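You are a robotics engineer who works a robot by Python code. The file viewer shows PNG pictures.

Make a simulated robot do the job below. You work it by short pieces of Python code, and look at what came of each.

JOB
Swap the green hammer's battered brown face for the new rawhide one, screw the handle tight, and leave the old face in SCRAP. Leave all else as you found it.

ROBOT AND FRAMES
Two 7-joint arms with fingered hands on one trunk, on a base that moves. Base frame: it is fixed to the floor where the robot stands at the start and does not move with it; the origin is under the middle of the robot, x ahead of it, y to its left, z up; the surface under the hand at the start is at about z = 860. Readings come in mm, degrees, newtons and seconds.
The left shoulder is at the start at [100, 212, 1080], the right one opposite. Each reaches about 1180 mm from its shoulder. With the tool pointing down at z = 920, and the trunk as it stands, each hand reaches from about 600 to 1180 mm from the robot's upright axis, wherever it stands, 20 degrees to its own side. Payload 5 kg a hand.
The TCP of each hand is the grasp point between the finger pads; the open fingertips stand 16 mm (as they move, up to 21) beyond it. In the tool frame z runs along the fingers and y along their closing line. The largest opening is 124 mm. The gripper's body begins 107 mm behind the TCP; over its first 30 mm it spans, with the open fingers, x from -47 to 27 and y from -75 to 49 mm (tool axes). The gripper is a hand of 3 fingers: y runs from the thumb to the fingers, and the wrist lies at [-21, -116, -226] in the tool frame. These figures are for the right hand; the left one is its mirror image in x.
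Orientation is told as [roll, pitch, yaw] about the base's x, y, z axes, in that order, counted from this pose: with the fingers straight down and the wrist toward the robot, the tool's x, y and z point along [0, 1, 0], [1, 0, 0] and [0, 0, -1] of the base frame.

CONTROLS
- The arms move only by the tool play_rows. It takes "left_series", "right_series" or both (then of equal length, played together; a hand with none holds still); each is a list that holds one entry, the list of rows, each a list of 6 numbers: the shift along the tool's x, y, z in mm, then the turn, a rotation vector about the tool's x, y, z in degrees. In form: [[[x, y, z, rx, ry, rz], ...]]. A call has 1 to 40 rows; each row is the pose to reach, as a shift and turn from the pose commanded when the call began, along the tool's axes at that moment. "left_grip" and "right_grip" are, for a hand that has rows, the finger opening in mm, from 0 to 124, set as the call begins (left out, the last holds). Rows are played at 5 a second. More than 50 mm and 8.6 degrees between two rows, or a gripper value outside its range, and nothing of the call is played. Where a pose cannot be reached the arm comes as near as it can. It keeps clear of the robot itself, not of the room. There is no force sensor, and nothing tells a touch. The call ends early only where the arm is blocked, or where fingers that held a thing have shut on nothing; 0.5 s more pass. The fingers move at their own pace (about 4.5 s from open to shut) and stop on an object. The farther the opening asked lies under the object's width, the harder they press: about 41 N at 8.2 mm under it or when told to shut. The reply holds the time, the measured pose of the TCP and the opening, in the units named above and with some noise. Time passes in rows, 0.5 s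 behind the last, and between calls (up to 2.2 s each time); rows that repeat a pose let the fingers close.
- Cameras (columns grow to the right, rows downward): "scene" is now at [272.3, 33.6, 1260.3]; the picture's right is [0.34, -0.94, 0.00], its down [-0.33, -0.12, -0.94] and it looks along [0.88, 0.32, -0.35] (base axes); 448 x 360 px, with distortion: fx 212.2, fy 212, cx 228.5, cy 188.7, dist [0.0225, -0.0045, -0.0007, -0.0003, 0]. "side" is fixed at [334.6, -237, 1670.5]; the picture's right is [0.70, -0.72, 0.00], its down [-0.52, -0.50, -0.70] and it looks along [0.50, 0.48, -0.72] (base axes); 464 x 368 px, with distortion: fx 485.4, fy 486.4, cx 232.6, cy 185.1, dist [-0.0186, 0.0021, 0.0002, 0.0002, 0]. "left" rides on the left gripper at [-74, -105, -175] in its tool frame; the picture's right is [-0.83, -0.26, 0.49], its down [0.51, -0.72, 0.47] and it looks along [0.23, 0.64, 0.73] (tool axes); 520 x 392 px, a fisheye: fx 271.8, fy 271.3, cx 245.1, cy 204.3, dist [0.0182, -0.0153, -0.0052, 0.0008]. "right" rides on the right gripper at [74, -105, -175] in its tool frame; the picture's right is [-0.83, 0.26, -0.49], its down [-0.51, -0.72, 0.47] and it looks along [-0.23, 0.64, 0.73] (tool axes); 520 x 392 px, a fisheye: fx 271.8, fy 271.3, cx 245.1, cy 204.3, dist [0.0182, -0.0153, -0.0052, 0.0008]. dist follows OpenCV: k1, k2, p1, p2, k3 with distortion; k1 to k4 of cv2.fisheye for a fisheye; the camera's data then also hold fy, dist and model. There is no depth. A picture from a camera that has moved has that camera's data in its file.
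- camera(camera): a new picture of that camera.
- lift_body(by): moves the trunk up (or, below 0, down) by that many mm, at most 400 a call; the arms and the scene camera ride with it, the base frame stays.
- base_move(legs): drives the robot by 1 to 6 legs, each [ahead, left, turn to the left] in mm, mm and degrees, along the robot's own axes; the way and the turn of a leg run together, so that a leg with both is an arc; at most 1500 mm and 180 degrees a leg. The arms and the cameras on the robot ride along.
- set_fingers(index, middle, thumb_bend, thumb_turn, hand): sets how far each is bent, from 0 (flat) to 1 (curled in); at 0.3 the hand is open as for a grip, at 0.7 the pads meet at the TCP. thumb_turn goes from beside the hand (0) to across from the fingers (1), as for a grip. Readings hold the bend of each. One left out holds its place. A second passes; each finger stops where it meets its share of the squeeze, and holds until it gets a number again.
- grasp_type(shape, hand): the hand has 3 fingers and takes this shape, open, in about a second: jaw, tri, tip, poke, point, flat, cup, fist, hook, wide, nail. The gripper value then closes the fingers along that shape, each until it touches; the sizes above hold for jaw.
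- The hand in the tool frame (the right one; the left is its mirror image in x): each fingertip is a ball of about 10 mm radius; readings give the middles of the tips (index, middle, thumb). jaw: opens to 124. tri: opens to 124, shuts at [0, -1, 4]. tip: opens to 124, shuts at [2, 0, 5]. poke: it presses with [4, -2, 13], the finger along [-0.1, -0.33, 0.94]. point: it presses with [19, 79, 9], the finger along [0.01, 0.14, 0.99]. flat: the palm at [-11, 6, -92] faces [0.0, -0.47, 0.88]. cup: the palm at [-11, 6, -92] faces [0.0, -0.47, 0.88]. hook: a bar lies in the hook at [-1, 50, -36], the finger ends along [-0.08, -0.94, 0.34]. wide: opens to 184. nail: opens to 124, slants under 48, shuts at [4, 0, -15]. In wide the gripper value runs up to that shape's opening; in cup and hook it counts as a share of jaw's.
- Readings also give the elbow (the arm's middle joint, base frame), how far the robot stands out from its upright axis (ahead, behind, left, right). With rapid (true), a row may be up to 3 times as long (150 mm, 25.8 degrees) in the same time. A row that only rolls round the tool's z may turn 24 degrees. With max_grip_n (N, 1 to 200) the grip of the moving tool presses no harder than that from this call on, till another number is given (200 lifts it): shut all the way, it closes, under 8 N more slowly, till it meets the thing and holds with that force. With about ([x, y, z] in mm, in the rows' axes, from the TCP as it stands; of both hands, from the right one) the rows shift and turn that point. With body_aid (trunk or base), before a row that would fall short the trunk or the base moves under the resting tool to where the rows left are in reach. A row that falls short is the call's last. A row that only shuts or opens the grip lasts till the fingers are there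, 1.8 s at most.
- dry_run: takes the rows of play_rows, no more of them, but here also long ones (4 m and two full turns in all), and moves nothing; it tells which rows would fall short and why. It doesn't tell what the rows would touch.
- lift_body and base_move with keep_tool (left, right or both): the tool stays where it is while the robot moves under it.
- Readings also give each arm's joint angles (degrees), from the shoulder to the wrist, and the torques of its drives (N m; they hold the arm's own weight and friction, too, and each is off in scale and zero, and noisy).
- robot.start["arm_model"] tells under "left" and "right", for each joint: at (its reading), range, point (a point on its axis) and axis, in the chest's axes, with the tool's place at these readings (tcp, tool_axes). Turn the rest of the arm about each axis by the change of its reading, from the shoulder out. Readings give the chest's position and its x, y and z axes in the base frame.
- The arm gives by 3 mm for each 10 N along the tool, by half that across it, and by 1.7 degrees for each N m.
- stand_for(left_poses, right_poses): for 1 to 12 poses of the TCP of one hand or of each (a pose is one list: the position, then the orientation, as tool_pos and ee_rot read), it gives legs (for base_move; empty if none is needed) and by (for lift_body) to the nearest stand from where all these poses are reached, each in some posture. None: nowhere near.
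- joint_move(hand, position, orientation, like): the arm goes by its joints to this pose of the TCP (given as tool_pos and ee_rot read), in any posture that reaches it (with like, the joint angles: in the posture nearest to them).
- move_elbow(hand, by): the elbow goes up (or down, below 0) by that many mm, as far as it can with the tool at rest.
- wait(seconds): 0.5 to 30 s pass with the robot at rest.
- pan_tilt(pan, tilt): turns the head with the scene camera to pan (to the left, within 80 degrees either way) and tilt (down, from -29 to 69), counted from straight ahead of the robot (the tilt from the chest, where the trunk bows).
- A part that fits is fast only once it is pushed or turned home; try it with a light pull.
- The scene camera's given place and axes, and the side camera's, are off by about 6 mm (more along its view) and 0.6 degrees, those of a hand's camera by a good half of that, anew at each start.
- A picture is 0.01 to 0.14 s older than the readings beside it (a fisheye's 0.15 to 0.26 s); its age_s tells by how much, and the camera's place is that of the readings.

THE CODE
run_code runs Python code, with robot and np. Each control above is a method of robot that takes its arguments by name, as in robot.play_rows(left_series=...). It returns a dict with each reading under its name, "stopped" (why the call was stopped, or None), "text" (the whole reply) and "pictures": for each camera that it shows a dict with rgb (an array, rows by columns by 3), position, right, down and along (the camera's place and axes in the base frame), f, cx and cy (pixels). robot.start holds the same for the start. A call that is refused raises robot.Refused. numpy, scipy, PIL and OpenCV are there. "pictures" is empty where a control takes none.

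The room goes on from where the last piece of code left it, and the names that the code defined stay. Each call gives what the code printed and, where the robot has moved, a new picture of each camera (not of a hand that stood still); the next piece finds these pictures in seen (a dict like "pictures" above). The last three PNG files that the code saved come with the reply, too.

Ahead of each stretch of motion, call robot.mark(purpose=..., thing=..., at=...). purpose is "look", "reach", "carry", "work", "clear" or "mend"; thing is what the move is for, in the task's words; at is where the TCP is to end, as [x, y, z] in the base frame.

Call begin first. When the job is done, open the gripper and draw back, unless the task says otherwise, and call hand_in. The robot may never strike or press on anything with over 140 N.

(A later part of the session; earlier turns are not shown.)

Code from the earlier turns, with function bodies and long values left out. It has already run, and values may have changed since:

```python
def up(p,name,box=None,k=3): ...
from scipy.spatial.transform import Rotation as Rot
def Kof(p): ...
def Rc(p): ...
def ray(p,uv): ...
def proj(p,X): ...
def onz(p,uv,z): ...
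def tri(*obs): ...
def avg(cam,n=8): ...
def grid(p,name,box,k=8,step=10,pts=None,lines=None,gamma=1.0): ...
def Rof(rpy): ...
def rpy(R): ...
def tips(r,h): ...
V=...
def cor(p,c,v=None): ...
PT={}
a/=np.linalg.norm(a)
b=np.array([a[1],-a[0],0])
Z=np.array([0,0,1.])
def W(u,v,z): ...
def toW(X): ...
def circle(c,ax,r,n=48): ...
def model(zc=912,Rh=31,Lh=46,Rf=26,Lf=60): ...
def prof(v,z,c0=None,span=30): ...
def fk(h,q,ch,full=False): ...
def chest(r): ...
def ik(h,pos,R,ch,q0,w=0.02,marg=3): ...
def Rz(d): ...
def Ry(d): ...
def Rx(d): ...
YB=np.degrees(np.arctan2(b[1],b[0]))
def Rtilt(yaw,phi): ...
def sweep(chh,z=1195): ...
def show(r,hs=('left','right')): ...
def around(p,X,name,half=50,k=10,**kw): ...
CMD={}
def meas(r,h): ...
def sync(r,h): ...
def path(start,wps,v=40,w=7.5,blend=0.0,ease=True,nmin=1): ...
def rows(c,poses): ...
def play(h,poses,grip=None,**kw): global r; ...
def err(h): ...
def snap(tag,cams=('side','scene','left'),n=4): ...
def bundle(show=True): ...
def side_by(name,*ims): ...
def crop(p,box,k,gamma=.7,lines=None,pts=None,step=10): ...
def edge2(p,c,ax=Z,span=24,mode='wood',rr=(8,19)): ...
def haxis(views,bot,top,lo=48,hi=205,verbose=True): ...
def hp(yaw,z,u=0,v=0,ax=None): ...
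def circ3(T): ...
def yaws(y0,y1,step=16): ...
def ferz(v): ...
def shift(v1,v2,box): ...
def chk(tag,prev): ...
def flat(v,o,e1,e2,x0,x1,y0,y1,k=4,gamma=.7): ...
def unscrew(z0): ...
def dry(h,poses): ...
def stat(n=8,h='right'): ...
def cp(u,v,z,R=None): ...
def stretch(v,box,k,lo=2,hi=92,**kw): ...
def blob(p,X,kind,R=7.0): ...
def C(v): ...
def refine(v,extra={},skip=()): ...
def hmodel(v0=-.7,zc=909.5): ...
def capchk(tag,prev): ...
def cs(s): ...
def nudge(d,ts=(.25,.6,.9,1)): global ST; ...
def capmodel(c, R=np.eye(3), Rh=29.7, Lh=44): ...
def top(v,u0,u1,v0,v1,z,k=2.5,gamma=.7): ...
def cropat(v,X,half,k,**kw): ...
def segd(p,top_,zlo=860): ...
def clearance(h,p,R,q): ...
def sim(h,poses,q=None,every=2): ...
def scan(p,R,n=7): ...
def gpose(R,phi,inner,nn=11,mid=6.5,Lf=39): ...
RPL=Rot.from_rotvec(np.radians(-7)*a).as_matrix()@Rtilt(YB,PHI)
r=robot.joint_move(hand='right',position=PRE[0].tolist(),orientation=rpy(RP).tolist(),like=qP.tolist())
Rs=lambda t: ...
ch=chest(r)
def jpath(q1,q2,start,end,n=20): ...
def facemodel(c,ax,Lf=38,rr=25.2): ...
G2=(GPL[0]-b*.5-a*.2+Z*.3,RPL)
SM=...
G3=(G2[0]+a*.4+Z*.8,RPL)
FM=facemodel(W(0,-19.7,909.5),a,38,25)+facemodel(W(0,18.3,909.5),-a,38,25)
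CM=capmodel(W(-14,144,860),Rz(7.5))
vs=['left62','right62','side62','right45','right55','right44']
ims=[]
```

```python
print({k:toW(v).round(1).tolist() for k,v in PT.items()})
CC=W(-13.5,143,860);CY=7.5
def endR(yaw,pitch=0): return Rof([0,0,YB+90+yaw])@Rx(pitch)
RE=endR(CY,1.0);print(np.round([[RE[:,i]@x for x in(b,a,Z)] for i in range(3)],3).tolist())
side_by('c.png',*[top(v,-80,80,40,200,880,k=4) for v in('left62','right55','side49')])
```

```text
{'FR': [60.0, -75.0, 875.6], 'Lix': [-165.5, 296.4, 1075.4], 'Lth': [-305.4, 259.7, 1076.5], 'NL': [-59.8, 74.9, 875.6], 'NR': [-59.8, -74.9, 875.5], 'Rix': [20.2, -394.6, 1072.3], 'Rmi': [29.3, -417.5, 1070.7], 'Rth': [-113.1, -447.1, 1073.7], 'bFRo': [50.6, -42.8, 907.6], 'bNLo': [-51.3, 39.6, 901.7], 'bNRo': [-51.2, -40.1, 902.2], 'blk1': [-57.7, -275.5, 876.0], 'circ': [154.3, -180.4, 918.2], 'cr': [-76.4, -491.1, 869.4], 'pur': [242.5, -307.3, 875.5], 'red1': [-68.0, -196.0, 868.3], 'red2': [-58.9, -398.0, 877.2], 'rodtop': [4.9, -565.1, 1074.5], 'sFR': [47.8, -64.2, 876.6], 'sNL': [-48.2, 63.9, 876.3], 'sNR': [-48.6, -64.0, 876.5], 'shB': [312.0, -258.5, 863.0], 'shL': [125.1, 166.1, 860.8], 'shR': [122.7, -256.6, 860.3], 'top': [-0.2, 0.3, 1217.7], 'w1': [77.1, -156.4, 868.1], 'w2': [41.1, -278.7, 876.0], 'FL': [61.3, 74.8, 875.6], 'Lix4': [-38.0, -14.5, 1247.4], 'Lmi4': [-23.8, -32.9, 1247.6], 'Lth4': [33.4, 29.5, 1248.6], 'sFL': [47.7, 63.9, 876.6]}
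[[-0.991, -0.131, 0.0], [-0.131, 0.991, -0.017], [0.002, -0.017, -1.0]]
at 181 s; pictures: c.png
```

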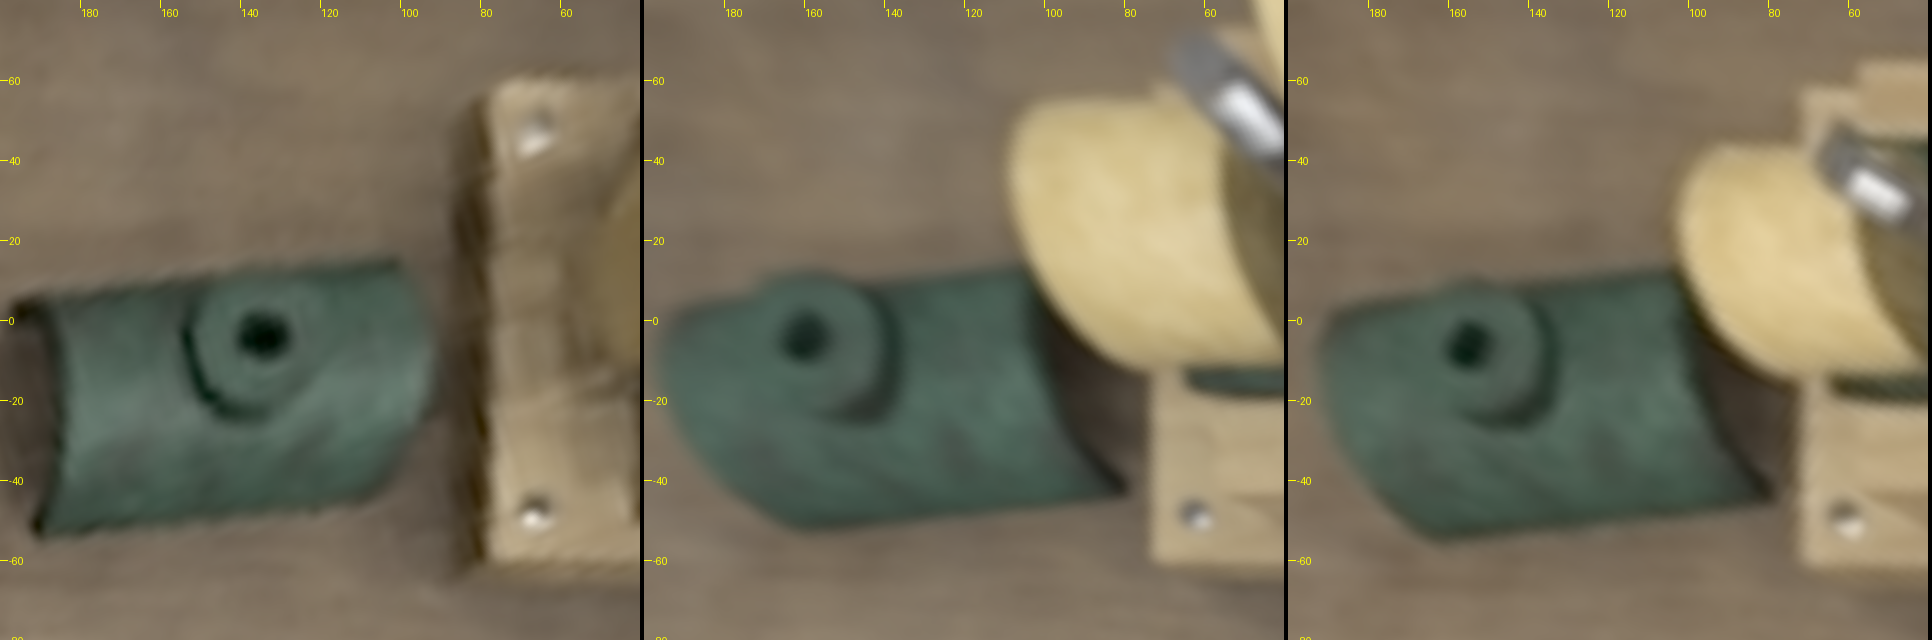

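```python
ch=(np.array(r['chest position']),np.array(r['chest axes']).T) if not isinstance(ch,tuple) else ch
print(ch, r['chest position'], r['chest axes'])
# cap origin (middle of flat underside) in tool frame for the end grip
EL=np.array([-3.3,-.3,4.3+21.6])
def ep(c,yaw,pitch=1.0,EL_=None): R=endR(yaw,pitch);return (c-R@(EL if EL_ is None else EL_),R)
EG=ep(CC,CY)
for t in ([8.5,54,5],[-16,54,5],[0,-54,3.5]):
    x=EG[0]+EG[1]@np.array(t)-CC;x=Rz(-CY)@x;print(np.round([x@b,x@a,x[2]],1),'radial',round(np.hypot(x@b,x[2]),1))
PRE=(EG[0]+Z*55,RE)
Rm=lambda t:RPL@Rot.from_rotvec(Rot.from_matrix(RPL.T@RE).as_rotvec()*t).as_matrix()
PA=path(CMD['right'],[(G3[0]+Z*35-a*3,RPL,16),(W(-3,-35,1015),Rm(.15)),(W(-12,110,1015),Rm(.85)),(EG[0]+Z*100,RE),(PRE[0],RE,22)],v=35,w=8,blend=.8)
print(len(PA));q=sim('right',PA);dry('right',PA)
q=sim('right',[EG,ep(W(0,-.7,975),0),ep(W(0,-.7,922),0)],q,every=1)
```

```text
(array([ 102.4,   -0.1, 1340.8]), array([[ 1. ,  0. ,  0.3],
       [-0. ,  1. ,  0. ],
       [-0.3, -0. ,  1. ]])) [102.0, -0.0, 1340.1] [[0.9588, -0.0004, -0.284], [0.0004, 1.0, -0.0001], [0.284, 0.0, 0.9588]]
[-11.8  54.7  19.9] radial 23.2
[12.7 54.7 19.9] radial 23.6
[ -3.3 -53.3  23.3] radial 23.6
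21
0 [ -1. -44. 927.] 0.0 [ 81  29 -94 104   3 -55 135] {'rod': 77, 'pat': 284, 'wall': 250, 'bench': 41}
2 [ -1. -46. 947.] 0.0 [ 82  29 -92 105   5 -56 133] {'rod': 80, 'pat': 284, 'wall': 250, 'bench': 62}
4 [ -2. -40. 990.] 0.0 [ 86  30 -91 107  12 -53 122] {'rod': 89, 'pat': 283, 'wall': 248, 'bench': 106}
6 [  -4.  -18. 1015.] 0.0 [ 90  29 -92 104  23 -44 104] {'rod': 101, 'pat': 280, 'wall': 246, 'bench': 128}
8 [  -6.   13. 1015.] 0.0 [ 97  25 -98  97  37 -34  86] {'rod': 127, 'pat': 281, 'wall': 249, 'bench': 127}
10 [  -8.   44. 1015.] 0.0 [ 108   18 -109   89   57  -23   66] {'rod': 191, 'pat': 316, 'wall': 257, 'bench': 128}
12 [ -10.   75. 1015.] 0.0 [ 108   13 -108   80   88  -25   24] {'rod': 203, 'pat': 326, 'wall': 259, 'bench': 130}
14 [ -12.  107. 1012.] 0.0 [ 104    6 -100   69  101  -37   -6] {'rod': 196, 'pat': 329, 'wall': 242, 'bench': 127}
16 [-16. 136. 988.] 0.0 [101  -2 -97  57 105 -46 -26] {'rod': 219, 'pat': 357, 'wall': 235, 'bench': 99}
18 [-17. 143. 952.] 0.0 [ 98  -4 -97  51 105 -48 -32] {'rod': 222, 'pat': 366, 'wall': 235, 'bench': 61}
20 [-17. 143. 941.] 0.0 [ 97  -5 -97  51 105 -47 -32] {'rod': 220, 'pat': 365, 'wall': 235, 'bench': 51}
every row is in reach
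right fingertips at the last pose, as now bent (base frame): [[857.0, 355.0, 935.0], [880.0, 352.0, 935.0], [851.0, 278.0, 938.0]]
0 [-17. 143. 886.] 0.0 [ 93  -6 -98  46 105 -45 -36] {'rod': 216, 'pat': 369, 'wall': 235, 'bench': -3}
1 [  -3.    0. 1001.] 0.0 [ 105   16 -101   80   98  -43  -12] {'rod': 178, 'pat': 308, 'wall': 236, 'bench': 111}
2 [ -3.   0. 948.] 0.0 [ 101   15 -102   78   96  -40  -13] {'rod': 152, 'pat': 293, 'wall': 236, 'bench': 58}
at 181 s; pictures: scene, side
```

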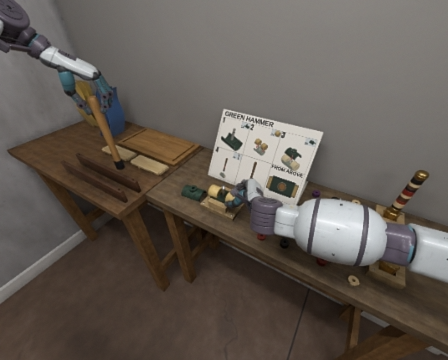

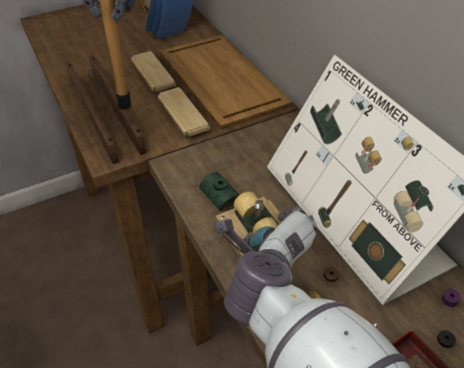

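```python
robot.mark(purpose='reach',thing="upper half of the green hammer's head",at=EG[0].tolist())
play('right',PA,grip=98,max_grip_n=30)
show(r,['right']);err('right')
snap('63',('left','right','side','scene'))
for c in ('left','right','side','scene'): refine(c+'63',skip=['sFR'])
CM=capmodel(CC,Rz(CY))
side_by('c.png',cropat('right63',W(-14,120,890),75,6,lines=CM,gamma=.5),cropat('left63',W(-14,120,900),45,10,lines=CM,gamma=.5))
```

```text
t 185.7 stopped: None base [78.1, 0.8, -0.1] chest [102.4, 0.3, 1339.8]
right [857.8, 317.8, 941.3] [0.2, 1.0, 80.0] w 99.2 W [-17.5 144.2 941.3] 
   q [115.0, -14.5, -140.3, 50.5, -9.1, 32.7, 122.0] 
   tq [49.22, 2.69, 7.26, -11.67, 0.79, -0.57, -0.03] 
   tips [[8.9, 58.1, 5.1], [-16.2, 58.1, 5.2], [0.3, -59.0, 3.6]] elbow [577.3, -70.5, 1373.9]
right err [-0.3  1.1  0.4] [0.04, 0.2, 0.24]
left63 ['sNL', 'sNR'] [-0.22, -0.09, 0.15, 0.01, -0.11, -0.03] res [-0.  -0.1 -0.1  0.1]
right63 ['sNL', 'sFL'] [-1.38, 0.7, 0.61, 0.05, -0.26, 0.01] res [ 0.1  0.3 -0.2 -0.3]
side63 no marks
scene63 ['sNL', 'sNR'] [0.13, -0.2, 0.08, 0.11, 0.09, 0.03] res [ 0.2 -0.1 -0.1  0. ]
at 186 s; pictures: scene, right, side, c.png
```

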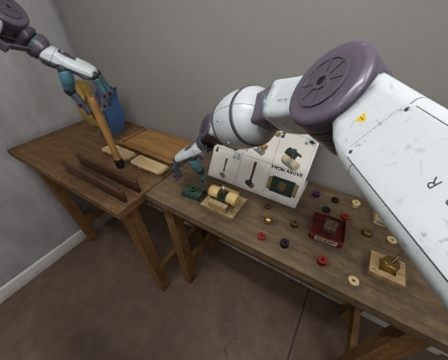

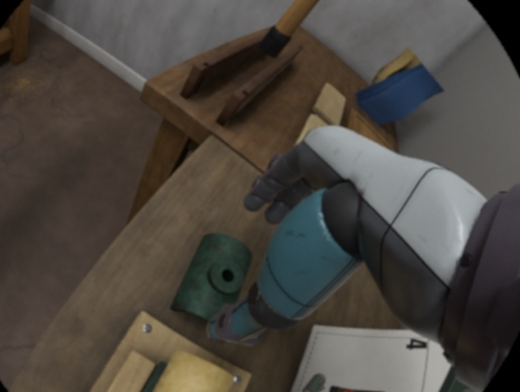

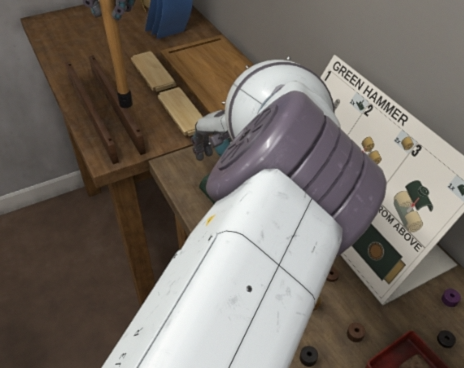

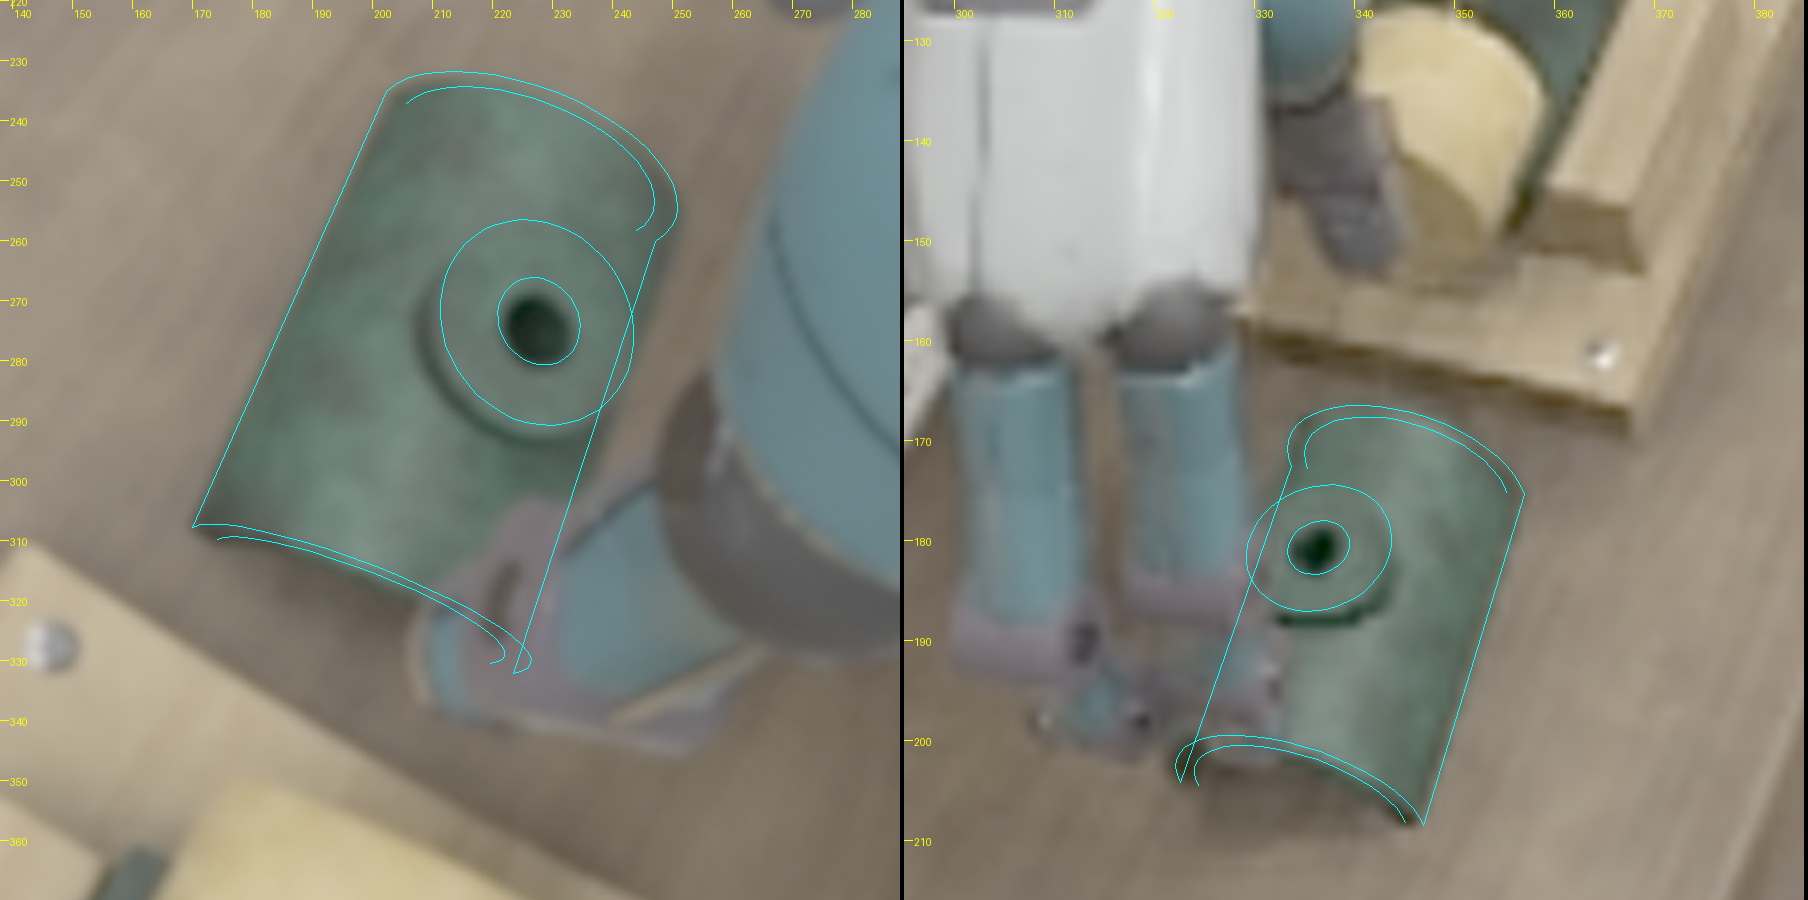

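```python
CC=W(-13.3,143,859.2);EG=ep(CC,CY)
play('right',path(CMD['right'],[(EG[0]+Z*12,RE,14),(EG[0],RE,6)],blend=.6))
show(r,['right']);err('right')
snap('64',('left','right','scene'))
for c in ('left','right','scene'): refine(c+'64',skip=['sFR'])
CM=capmodel(CC,Rz(CY))
TP=[circle(t,C('left64')['position']-t,10) for t in tips(r,'right')]
side_by('c.png',cropat('right64',W(-14,135,885),75,6,gamma=.5),cropat('left64',W(-14,140,885),37,12,gamma=.5))
side_by('d.png',cropat('scene64',W(-14,120,900),32,14,gamma=.5),cropat('left64',W(-14,140,885),37,12,gamma=.5,lines=CM+TP))
```

```text
t 187.7 stopped: None base [78.1, 0.8, -0.1] chest [102.9, 0.2, 1339.4]
right [859.0, 316.8, 885.0] [0.2, 1.1, 80.0] w 99.1 W [-16.1 143.6 885. ] 
   q [105.4, -11.7, -128.7, 45.8, -31.0, 34.3, 129.6] 
   tq [49.81, 0.46, 9.21, -8.53, 0.7, -0.75, -0.09] 
   tips [[8.9, 58.1, 5.1], [-16.2, 58.1, 5.2], [-0.7, -59.4, 4.8]] elbow [586.4, -84.9, 1300.1]
right err [ 0.7  0.1 -0.1] [-0.06, 0.21, 0.24]
left64 ['sNL', 'sNR'] [-0.44, -0.11, 0.19, 0.03, -0.18, -0.04] res [-0.1 -0.   0.   0. ]
right64 ['sNL'] [-1.36, -0.92, -0.03, 0.09, -0.14, 0.1] res [-0.1 -0.1]
scene64 ['sNL', 'sNR'] [0.14, -0.23, 0.09, 0.12, 0.09, 0.02] res [ 0.2 -0.1 -0.2 -0. ]
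at 188 s; pictures: scene, right, side, c.png, d.png
```

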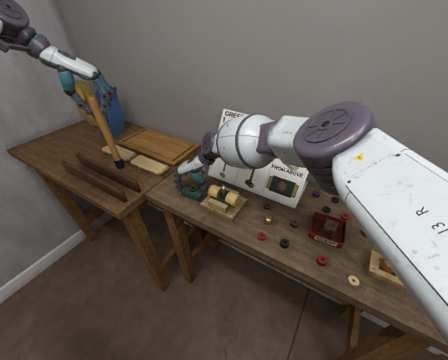

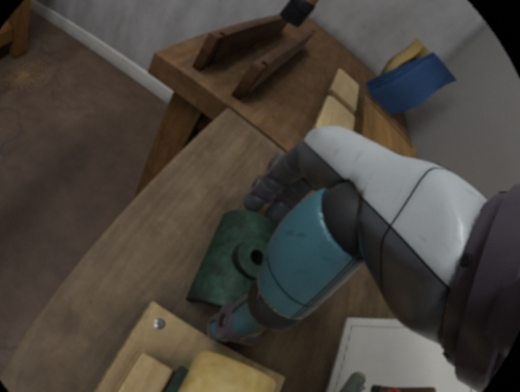

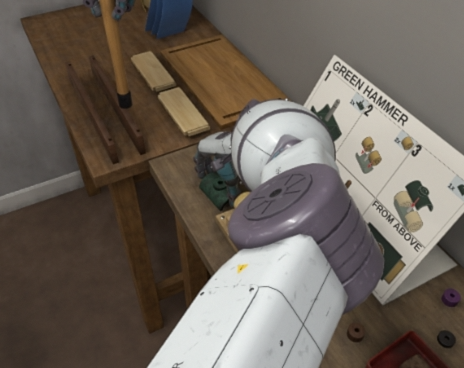

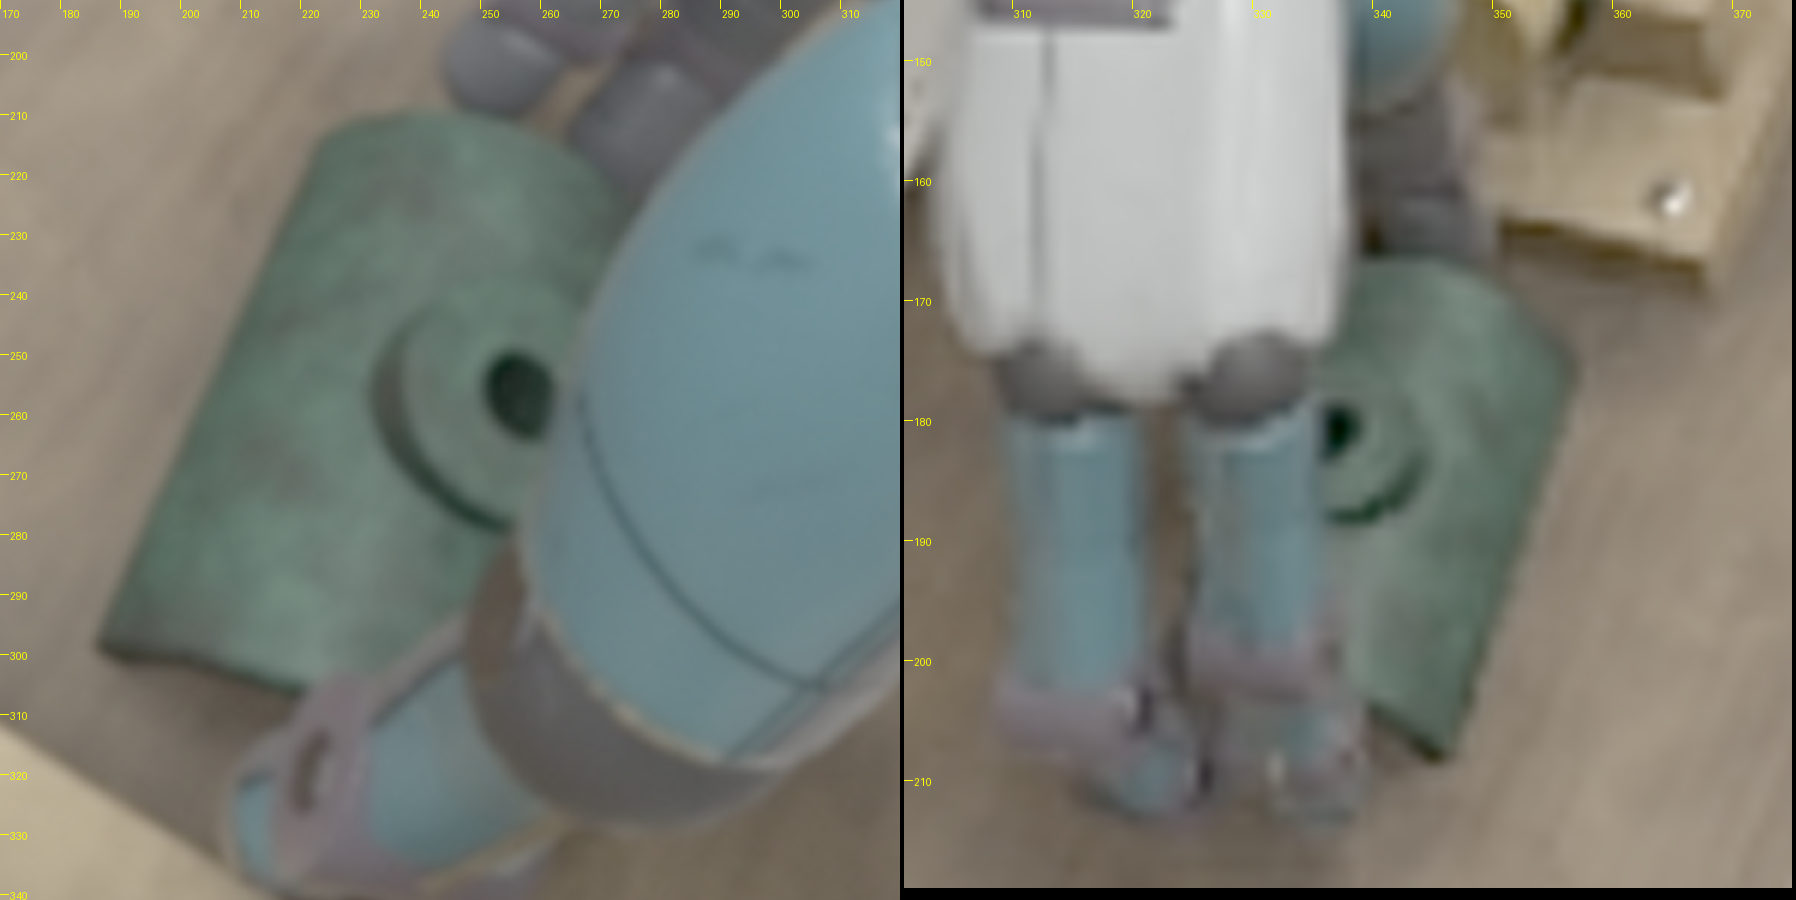

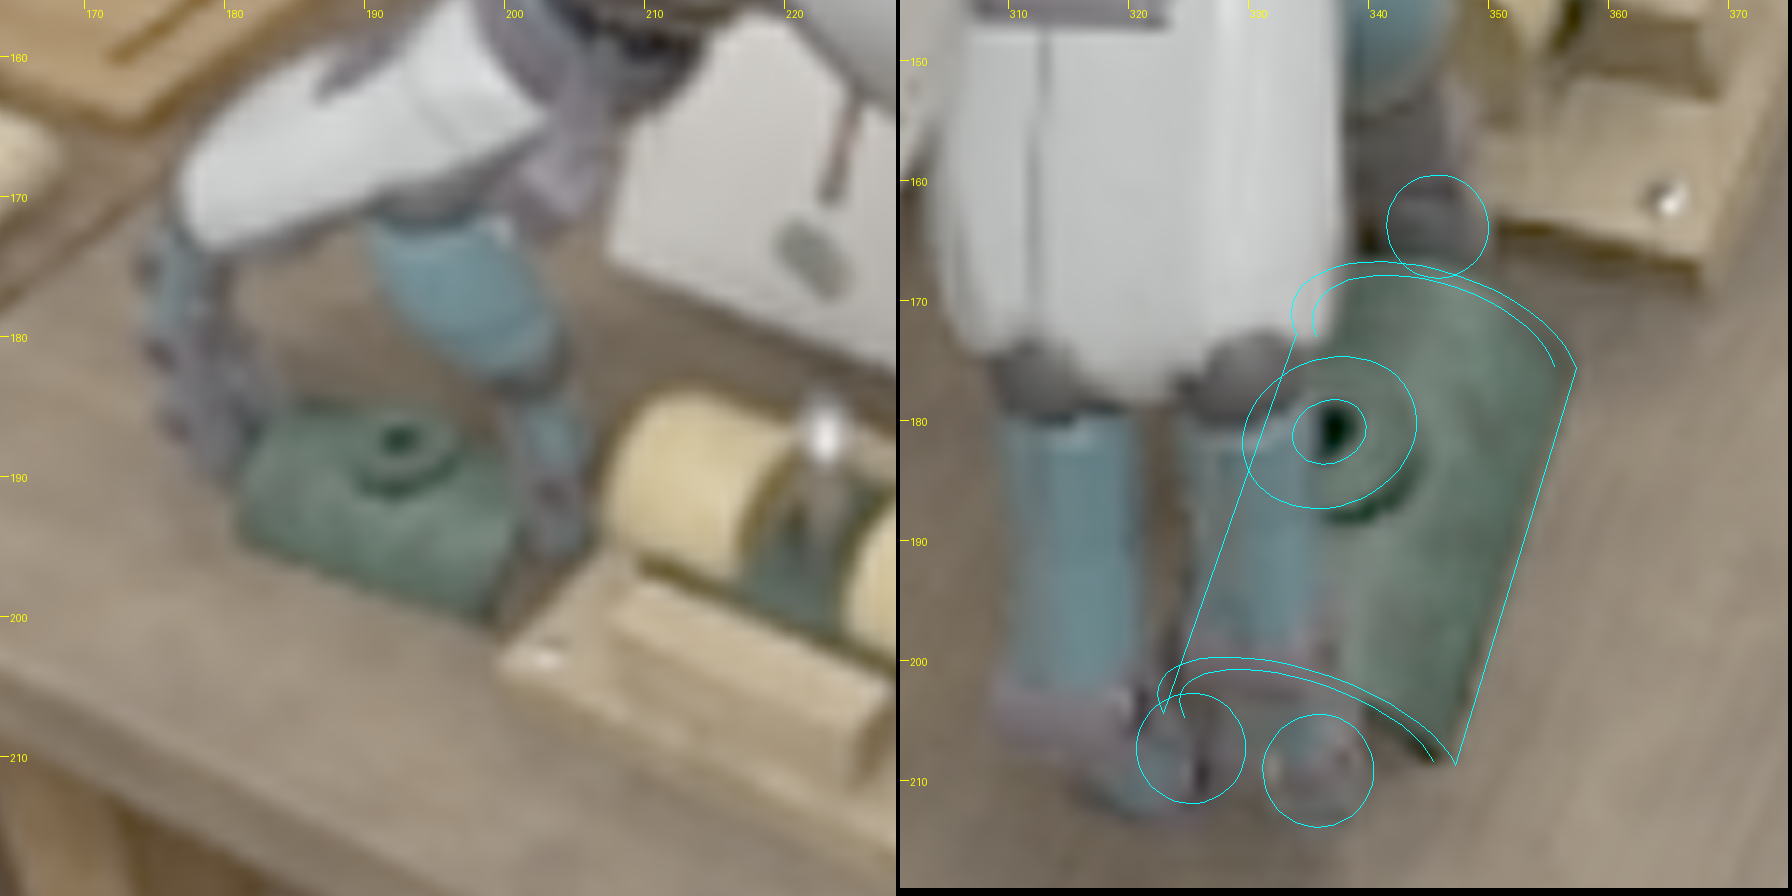

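```python
play('right',[EG],grip=78,max_grip_n=30)
show(r,['right']);err('right')
snap('65',('left','right'),n=2)
side_by('c.png',crop(V['right64'][1],(170,190,300,330),6,gamma=.5),crop(V['right65'][1],(170,190,300,330),6,gamma=.5))
```

```text
t 189.6 stopped: None base [78.1, 0.8, -0.1] chest [103.7, 0.7, 1338.5]
right [857.7, 317.4, 884.2] [0.2, 1.2, 80.0] w 83.6 W [-17.5 143.8 884.2] 
   q [105.5, -11.7, -128.9, 46.0, -31.0, 34.1, 129.7] 
   tq [53.78, 0.02, 11.55, -9.66, 1.01, -1.2, 0.0] 
   tips [[8.2, 50.5, 4.7], [-15.1, 51.1, 5.1], [-0.3, -51.8, 4.3]] elbow [583.0, -89.0, 1304.4]
right err [-0.6  0.7 -0.9] [-0.16, 0.23, 0.24]
at 190 s; pictures: scene, right, side, c.png
```

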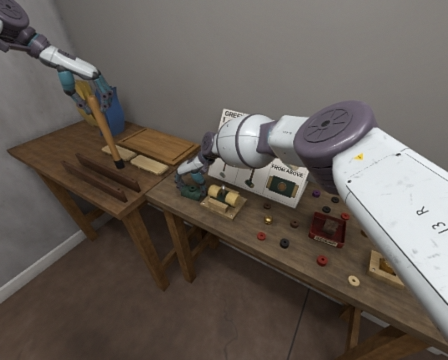

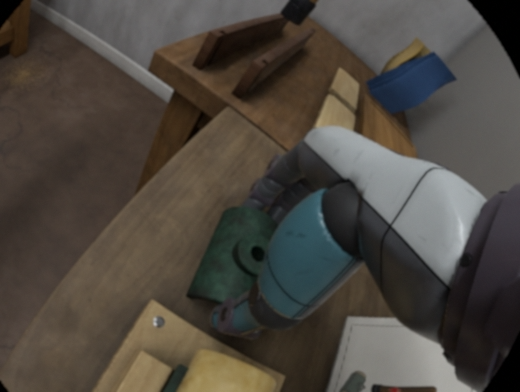

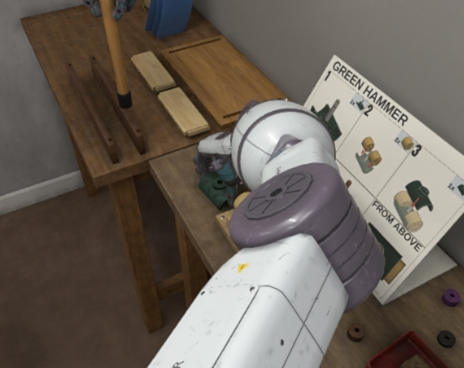

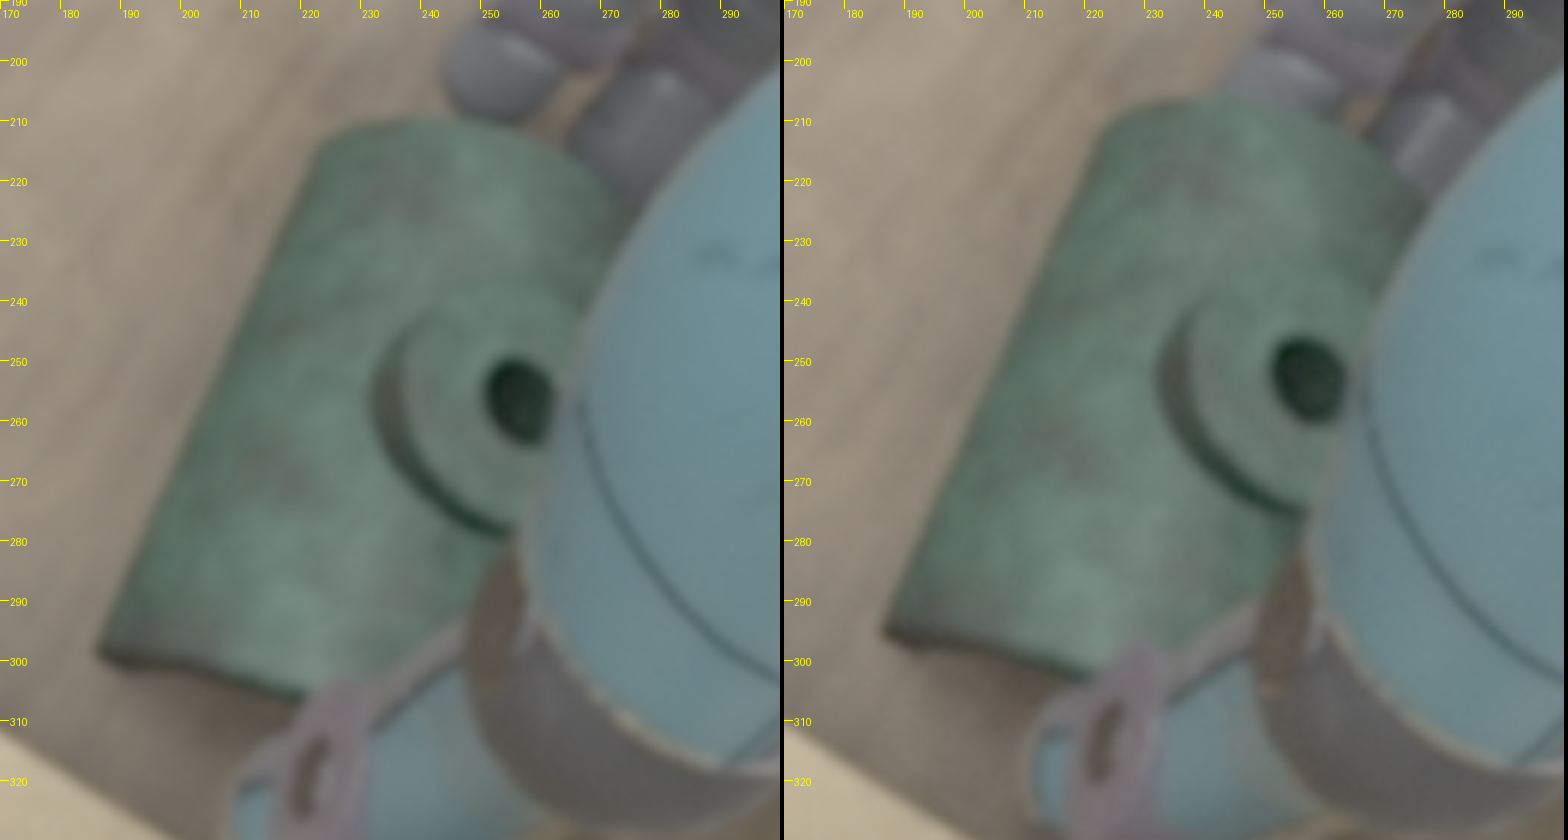

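```python
robot.mark(purpose='carry',thing="upper half of the green hammer's head",at=ep(W(0,-.7,922),0)[0].tolist())
play('right',[(EG[0]+Z*z,RE) for z in(3,9,17,23,25)])
show(r,['right']);err('right')
snap('66',('left','right','scene'),n=3)
side_by('c.png',crop(V['right65'][1],(170,190,300,330),6,gamma=.5),crop(V['right66'][1],(170,190,300,330),6,gamma=.5))
```

```text
t 191.4 stopped: None base [78.1, 0.8, -0.1] chest [102.6, -0.6, 1338.2]
right [858.9, 317.6, 912.0] [0.3, 1.0, 80.0] w 83.6 W [-16.4 144.4 912. ] 
   q [104.9, -9.1, -120.8, 47.9, -43.1, 36.8, 136.1] 
   tq [54.48, -0.77, 12.97, -7.92, 1.14, -1.31, -0.01] 
   tips [[8.7, 51.0, 4.6], [-15.1, 51.1, 5.1], [-0.3, -51.8, 4.3]] elbow [589.2, -105.7, 1305.2]
right err [0.6 0.9 1.9] [0.05, 0.3, 0.24]
at 191 s; pictures: scene, right, side, c.png
```

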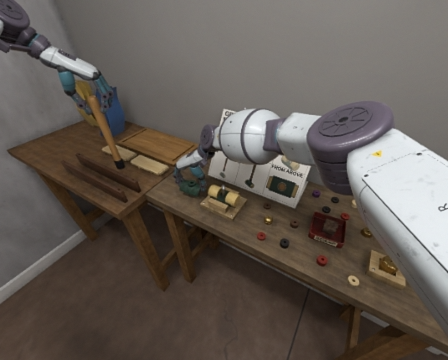

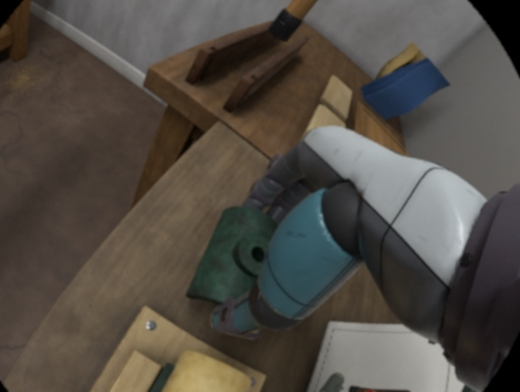

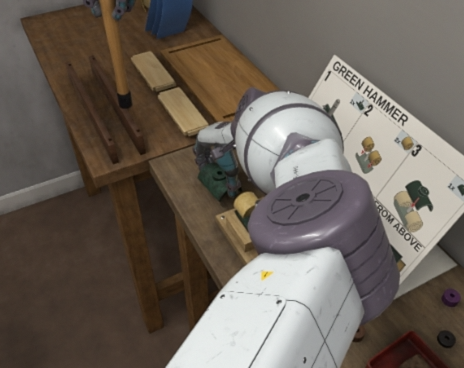

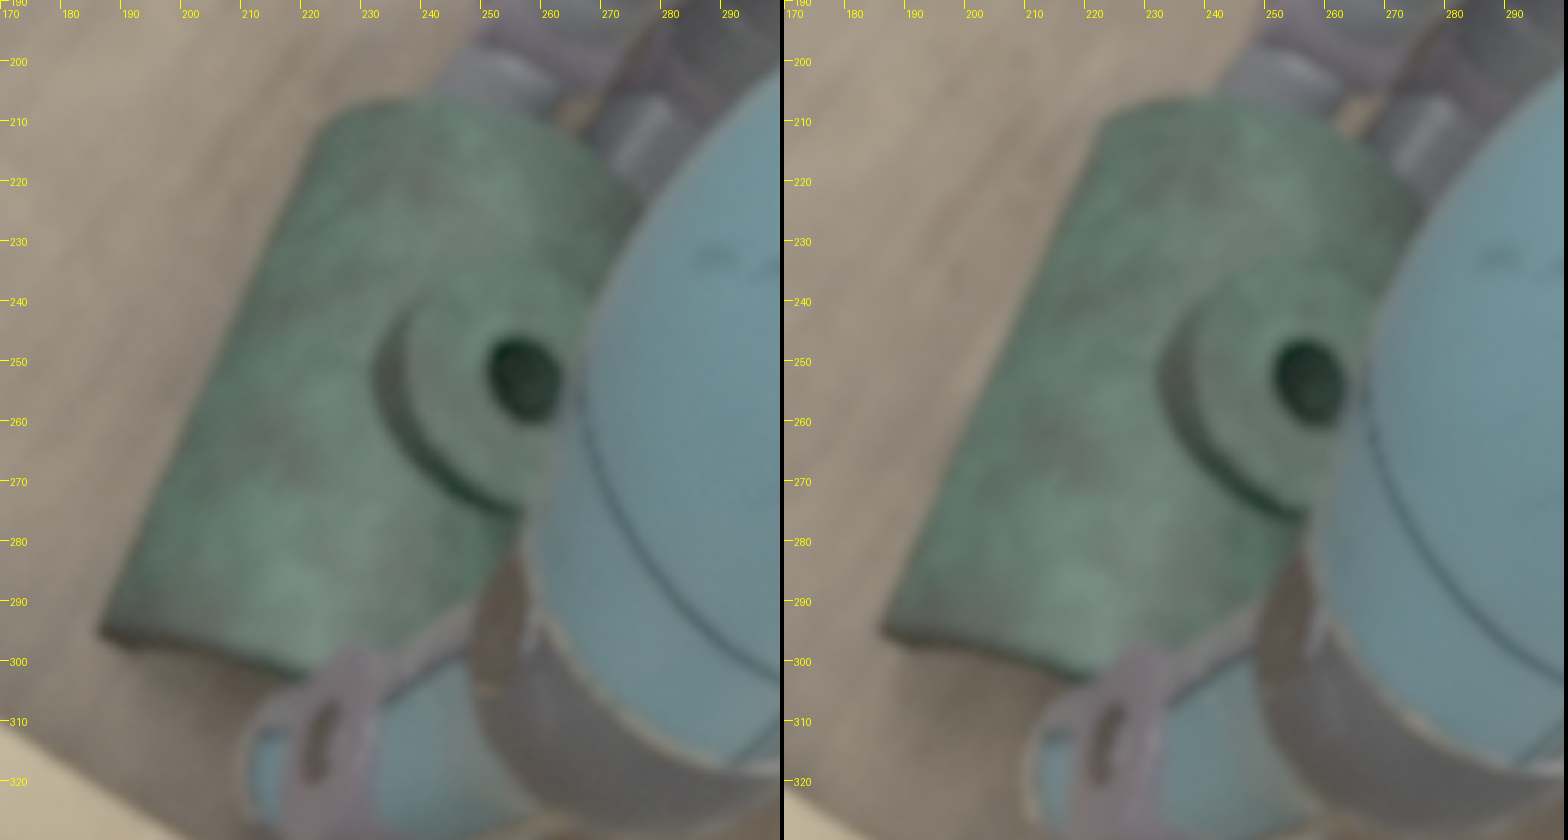

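```python
EL=np.array([-3.3,1.3,25.6])
A1=ep(W(0,-.7,971),0)
PA=path(CMD['right'],[ep(W(-13,143,955),CY*.9),ep(W(-10,115,992),CY*.6),ep(W(0,3,992),0),(*A1,9)],v=26,blend=.8)
for p,R in PA: print(toW(p+R@EL),end=' ')
if dry('right',PA):
    play('right',PA)
    show(r,['right']);err('right')
    snap('67',('left','right','scene','side'),n=4)
    for c in ('left','right','scene','side'): refine(c+'67',skip=['sFR'])
    p,R=CMD['right'];CM=capmodel(p+R@EL)
    side_by('c.png',cropat('right67',W(0,0,960),75,6,gamma=.5),cropat('left67',W(0,0,955),37,12,gamma=.5))
    side_by('d.png',cropat('right67',W(0,0,960),75,6,gamma=.5,lines=CM+SM),cropat('left67',W(0,0,955),37,12,gamma=.5,lines=CM+SM))
    side_by('e.png',cropat('scene67',W(0,0,955),28,16,gamma=.5,lines=CM+SM),cropat('side67',W(0,0,955),45,10,gamma=.5,lines=CM+SM))
```

```text
[-13.5 144.5 886.4] [-13.4 144.3 896.9] [-13.3 143.8 917.9] [-12.9 141.7 942.1] [-12.  133.8 964.3] [-10.5 118.9 981.8] [ -8.5  98.3 990.4] [ -6.4  74.2 992. ] [ -4.1  49.3 992. ] [ -2.   25.4 991.6] [ -0.5   8.3 988.8] [ -0.    1.7 982.3] [  0.    0.  975.3] [ -0.   -0.6 971.6] [  0.   -0.7 971. ] every row is in reach
right fingertips at the last pose, as now bent (base frame): [[835.0, 226.0, 991.0], [857.0, 219.0, 991.0], [811.0, 125.0, 994.0]]
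t 194.6 stopped: None base [78.1, 0.8, -0.1] chest [102.7, -0.3, 1339.5]
right [826.8, 174.7, 997.4] [0.2, 1.1, 72.3] w 83.5 W [ -3.4  -1.5 997.4] 
   q [116.0, 12.3, -118.5, 80.0, -63.5, 31.0, 161.7] 
   tq [54.23, 1.96, 18.4, -6.28, 0.52, -2.04, 0.07] 
   tips [[8.6, 50.0, 4.7], [-15.1, 51.1, 5.1], [-0.3, -51.8, 4.3]] elbow [593.1, -284.6, 1394.0]
right err [-0.1  0.1  0.8] [-0.03, 0.22, 0.04]
left67 ['sNL', 'sNR', 'sFL'] [-0.29, -0.43, 0.42, 0.09, -0.19, -0.11] res [-0.1 -0.1 -0.4  0.1  0.3 -0.1]
right67 ['sNL', 'sNR'] [0.09, -0.7, 0.28, 0.16, 0.01, -0.0] res [-0.1 -0.1  0.1 -0. ]
scene67 ['sNL', 'sNR'] [0.1, -0.21, 0.07, 0.11, 0.07, 0.03] res [ 0.2 -0.1 -0.1  0. ]
side67 ['sNL', 'sNR'] [0.06, -0.16, 0.06, 0.09, 0.05, -0.0] res [ 0.1  0.  -0.1 -0.1]
at 195 s; pictures: scene, right, side, c.png, d.png, e.png
```

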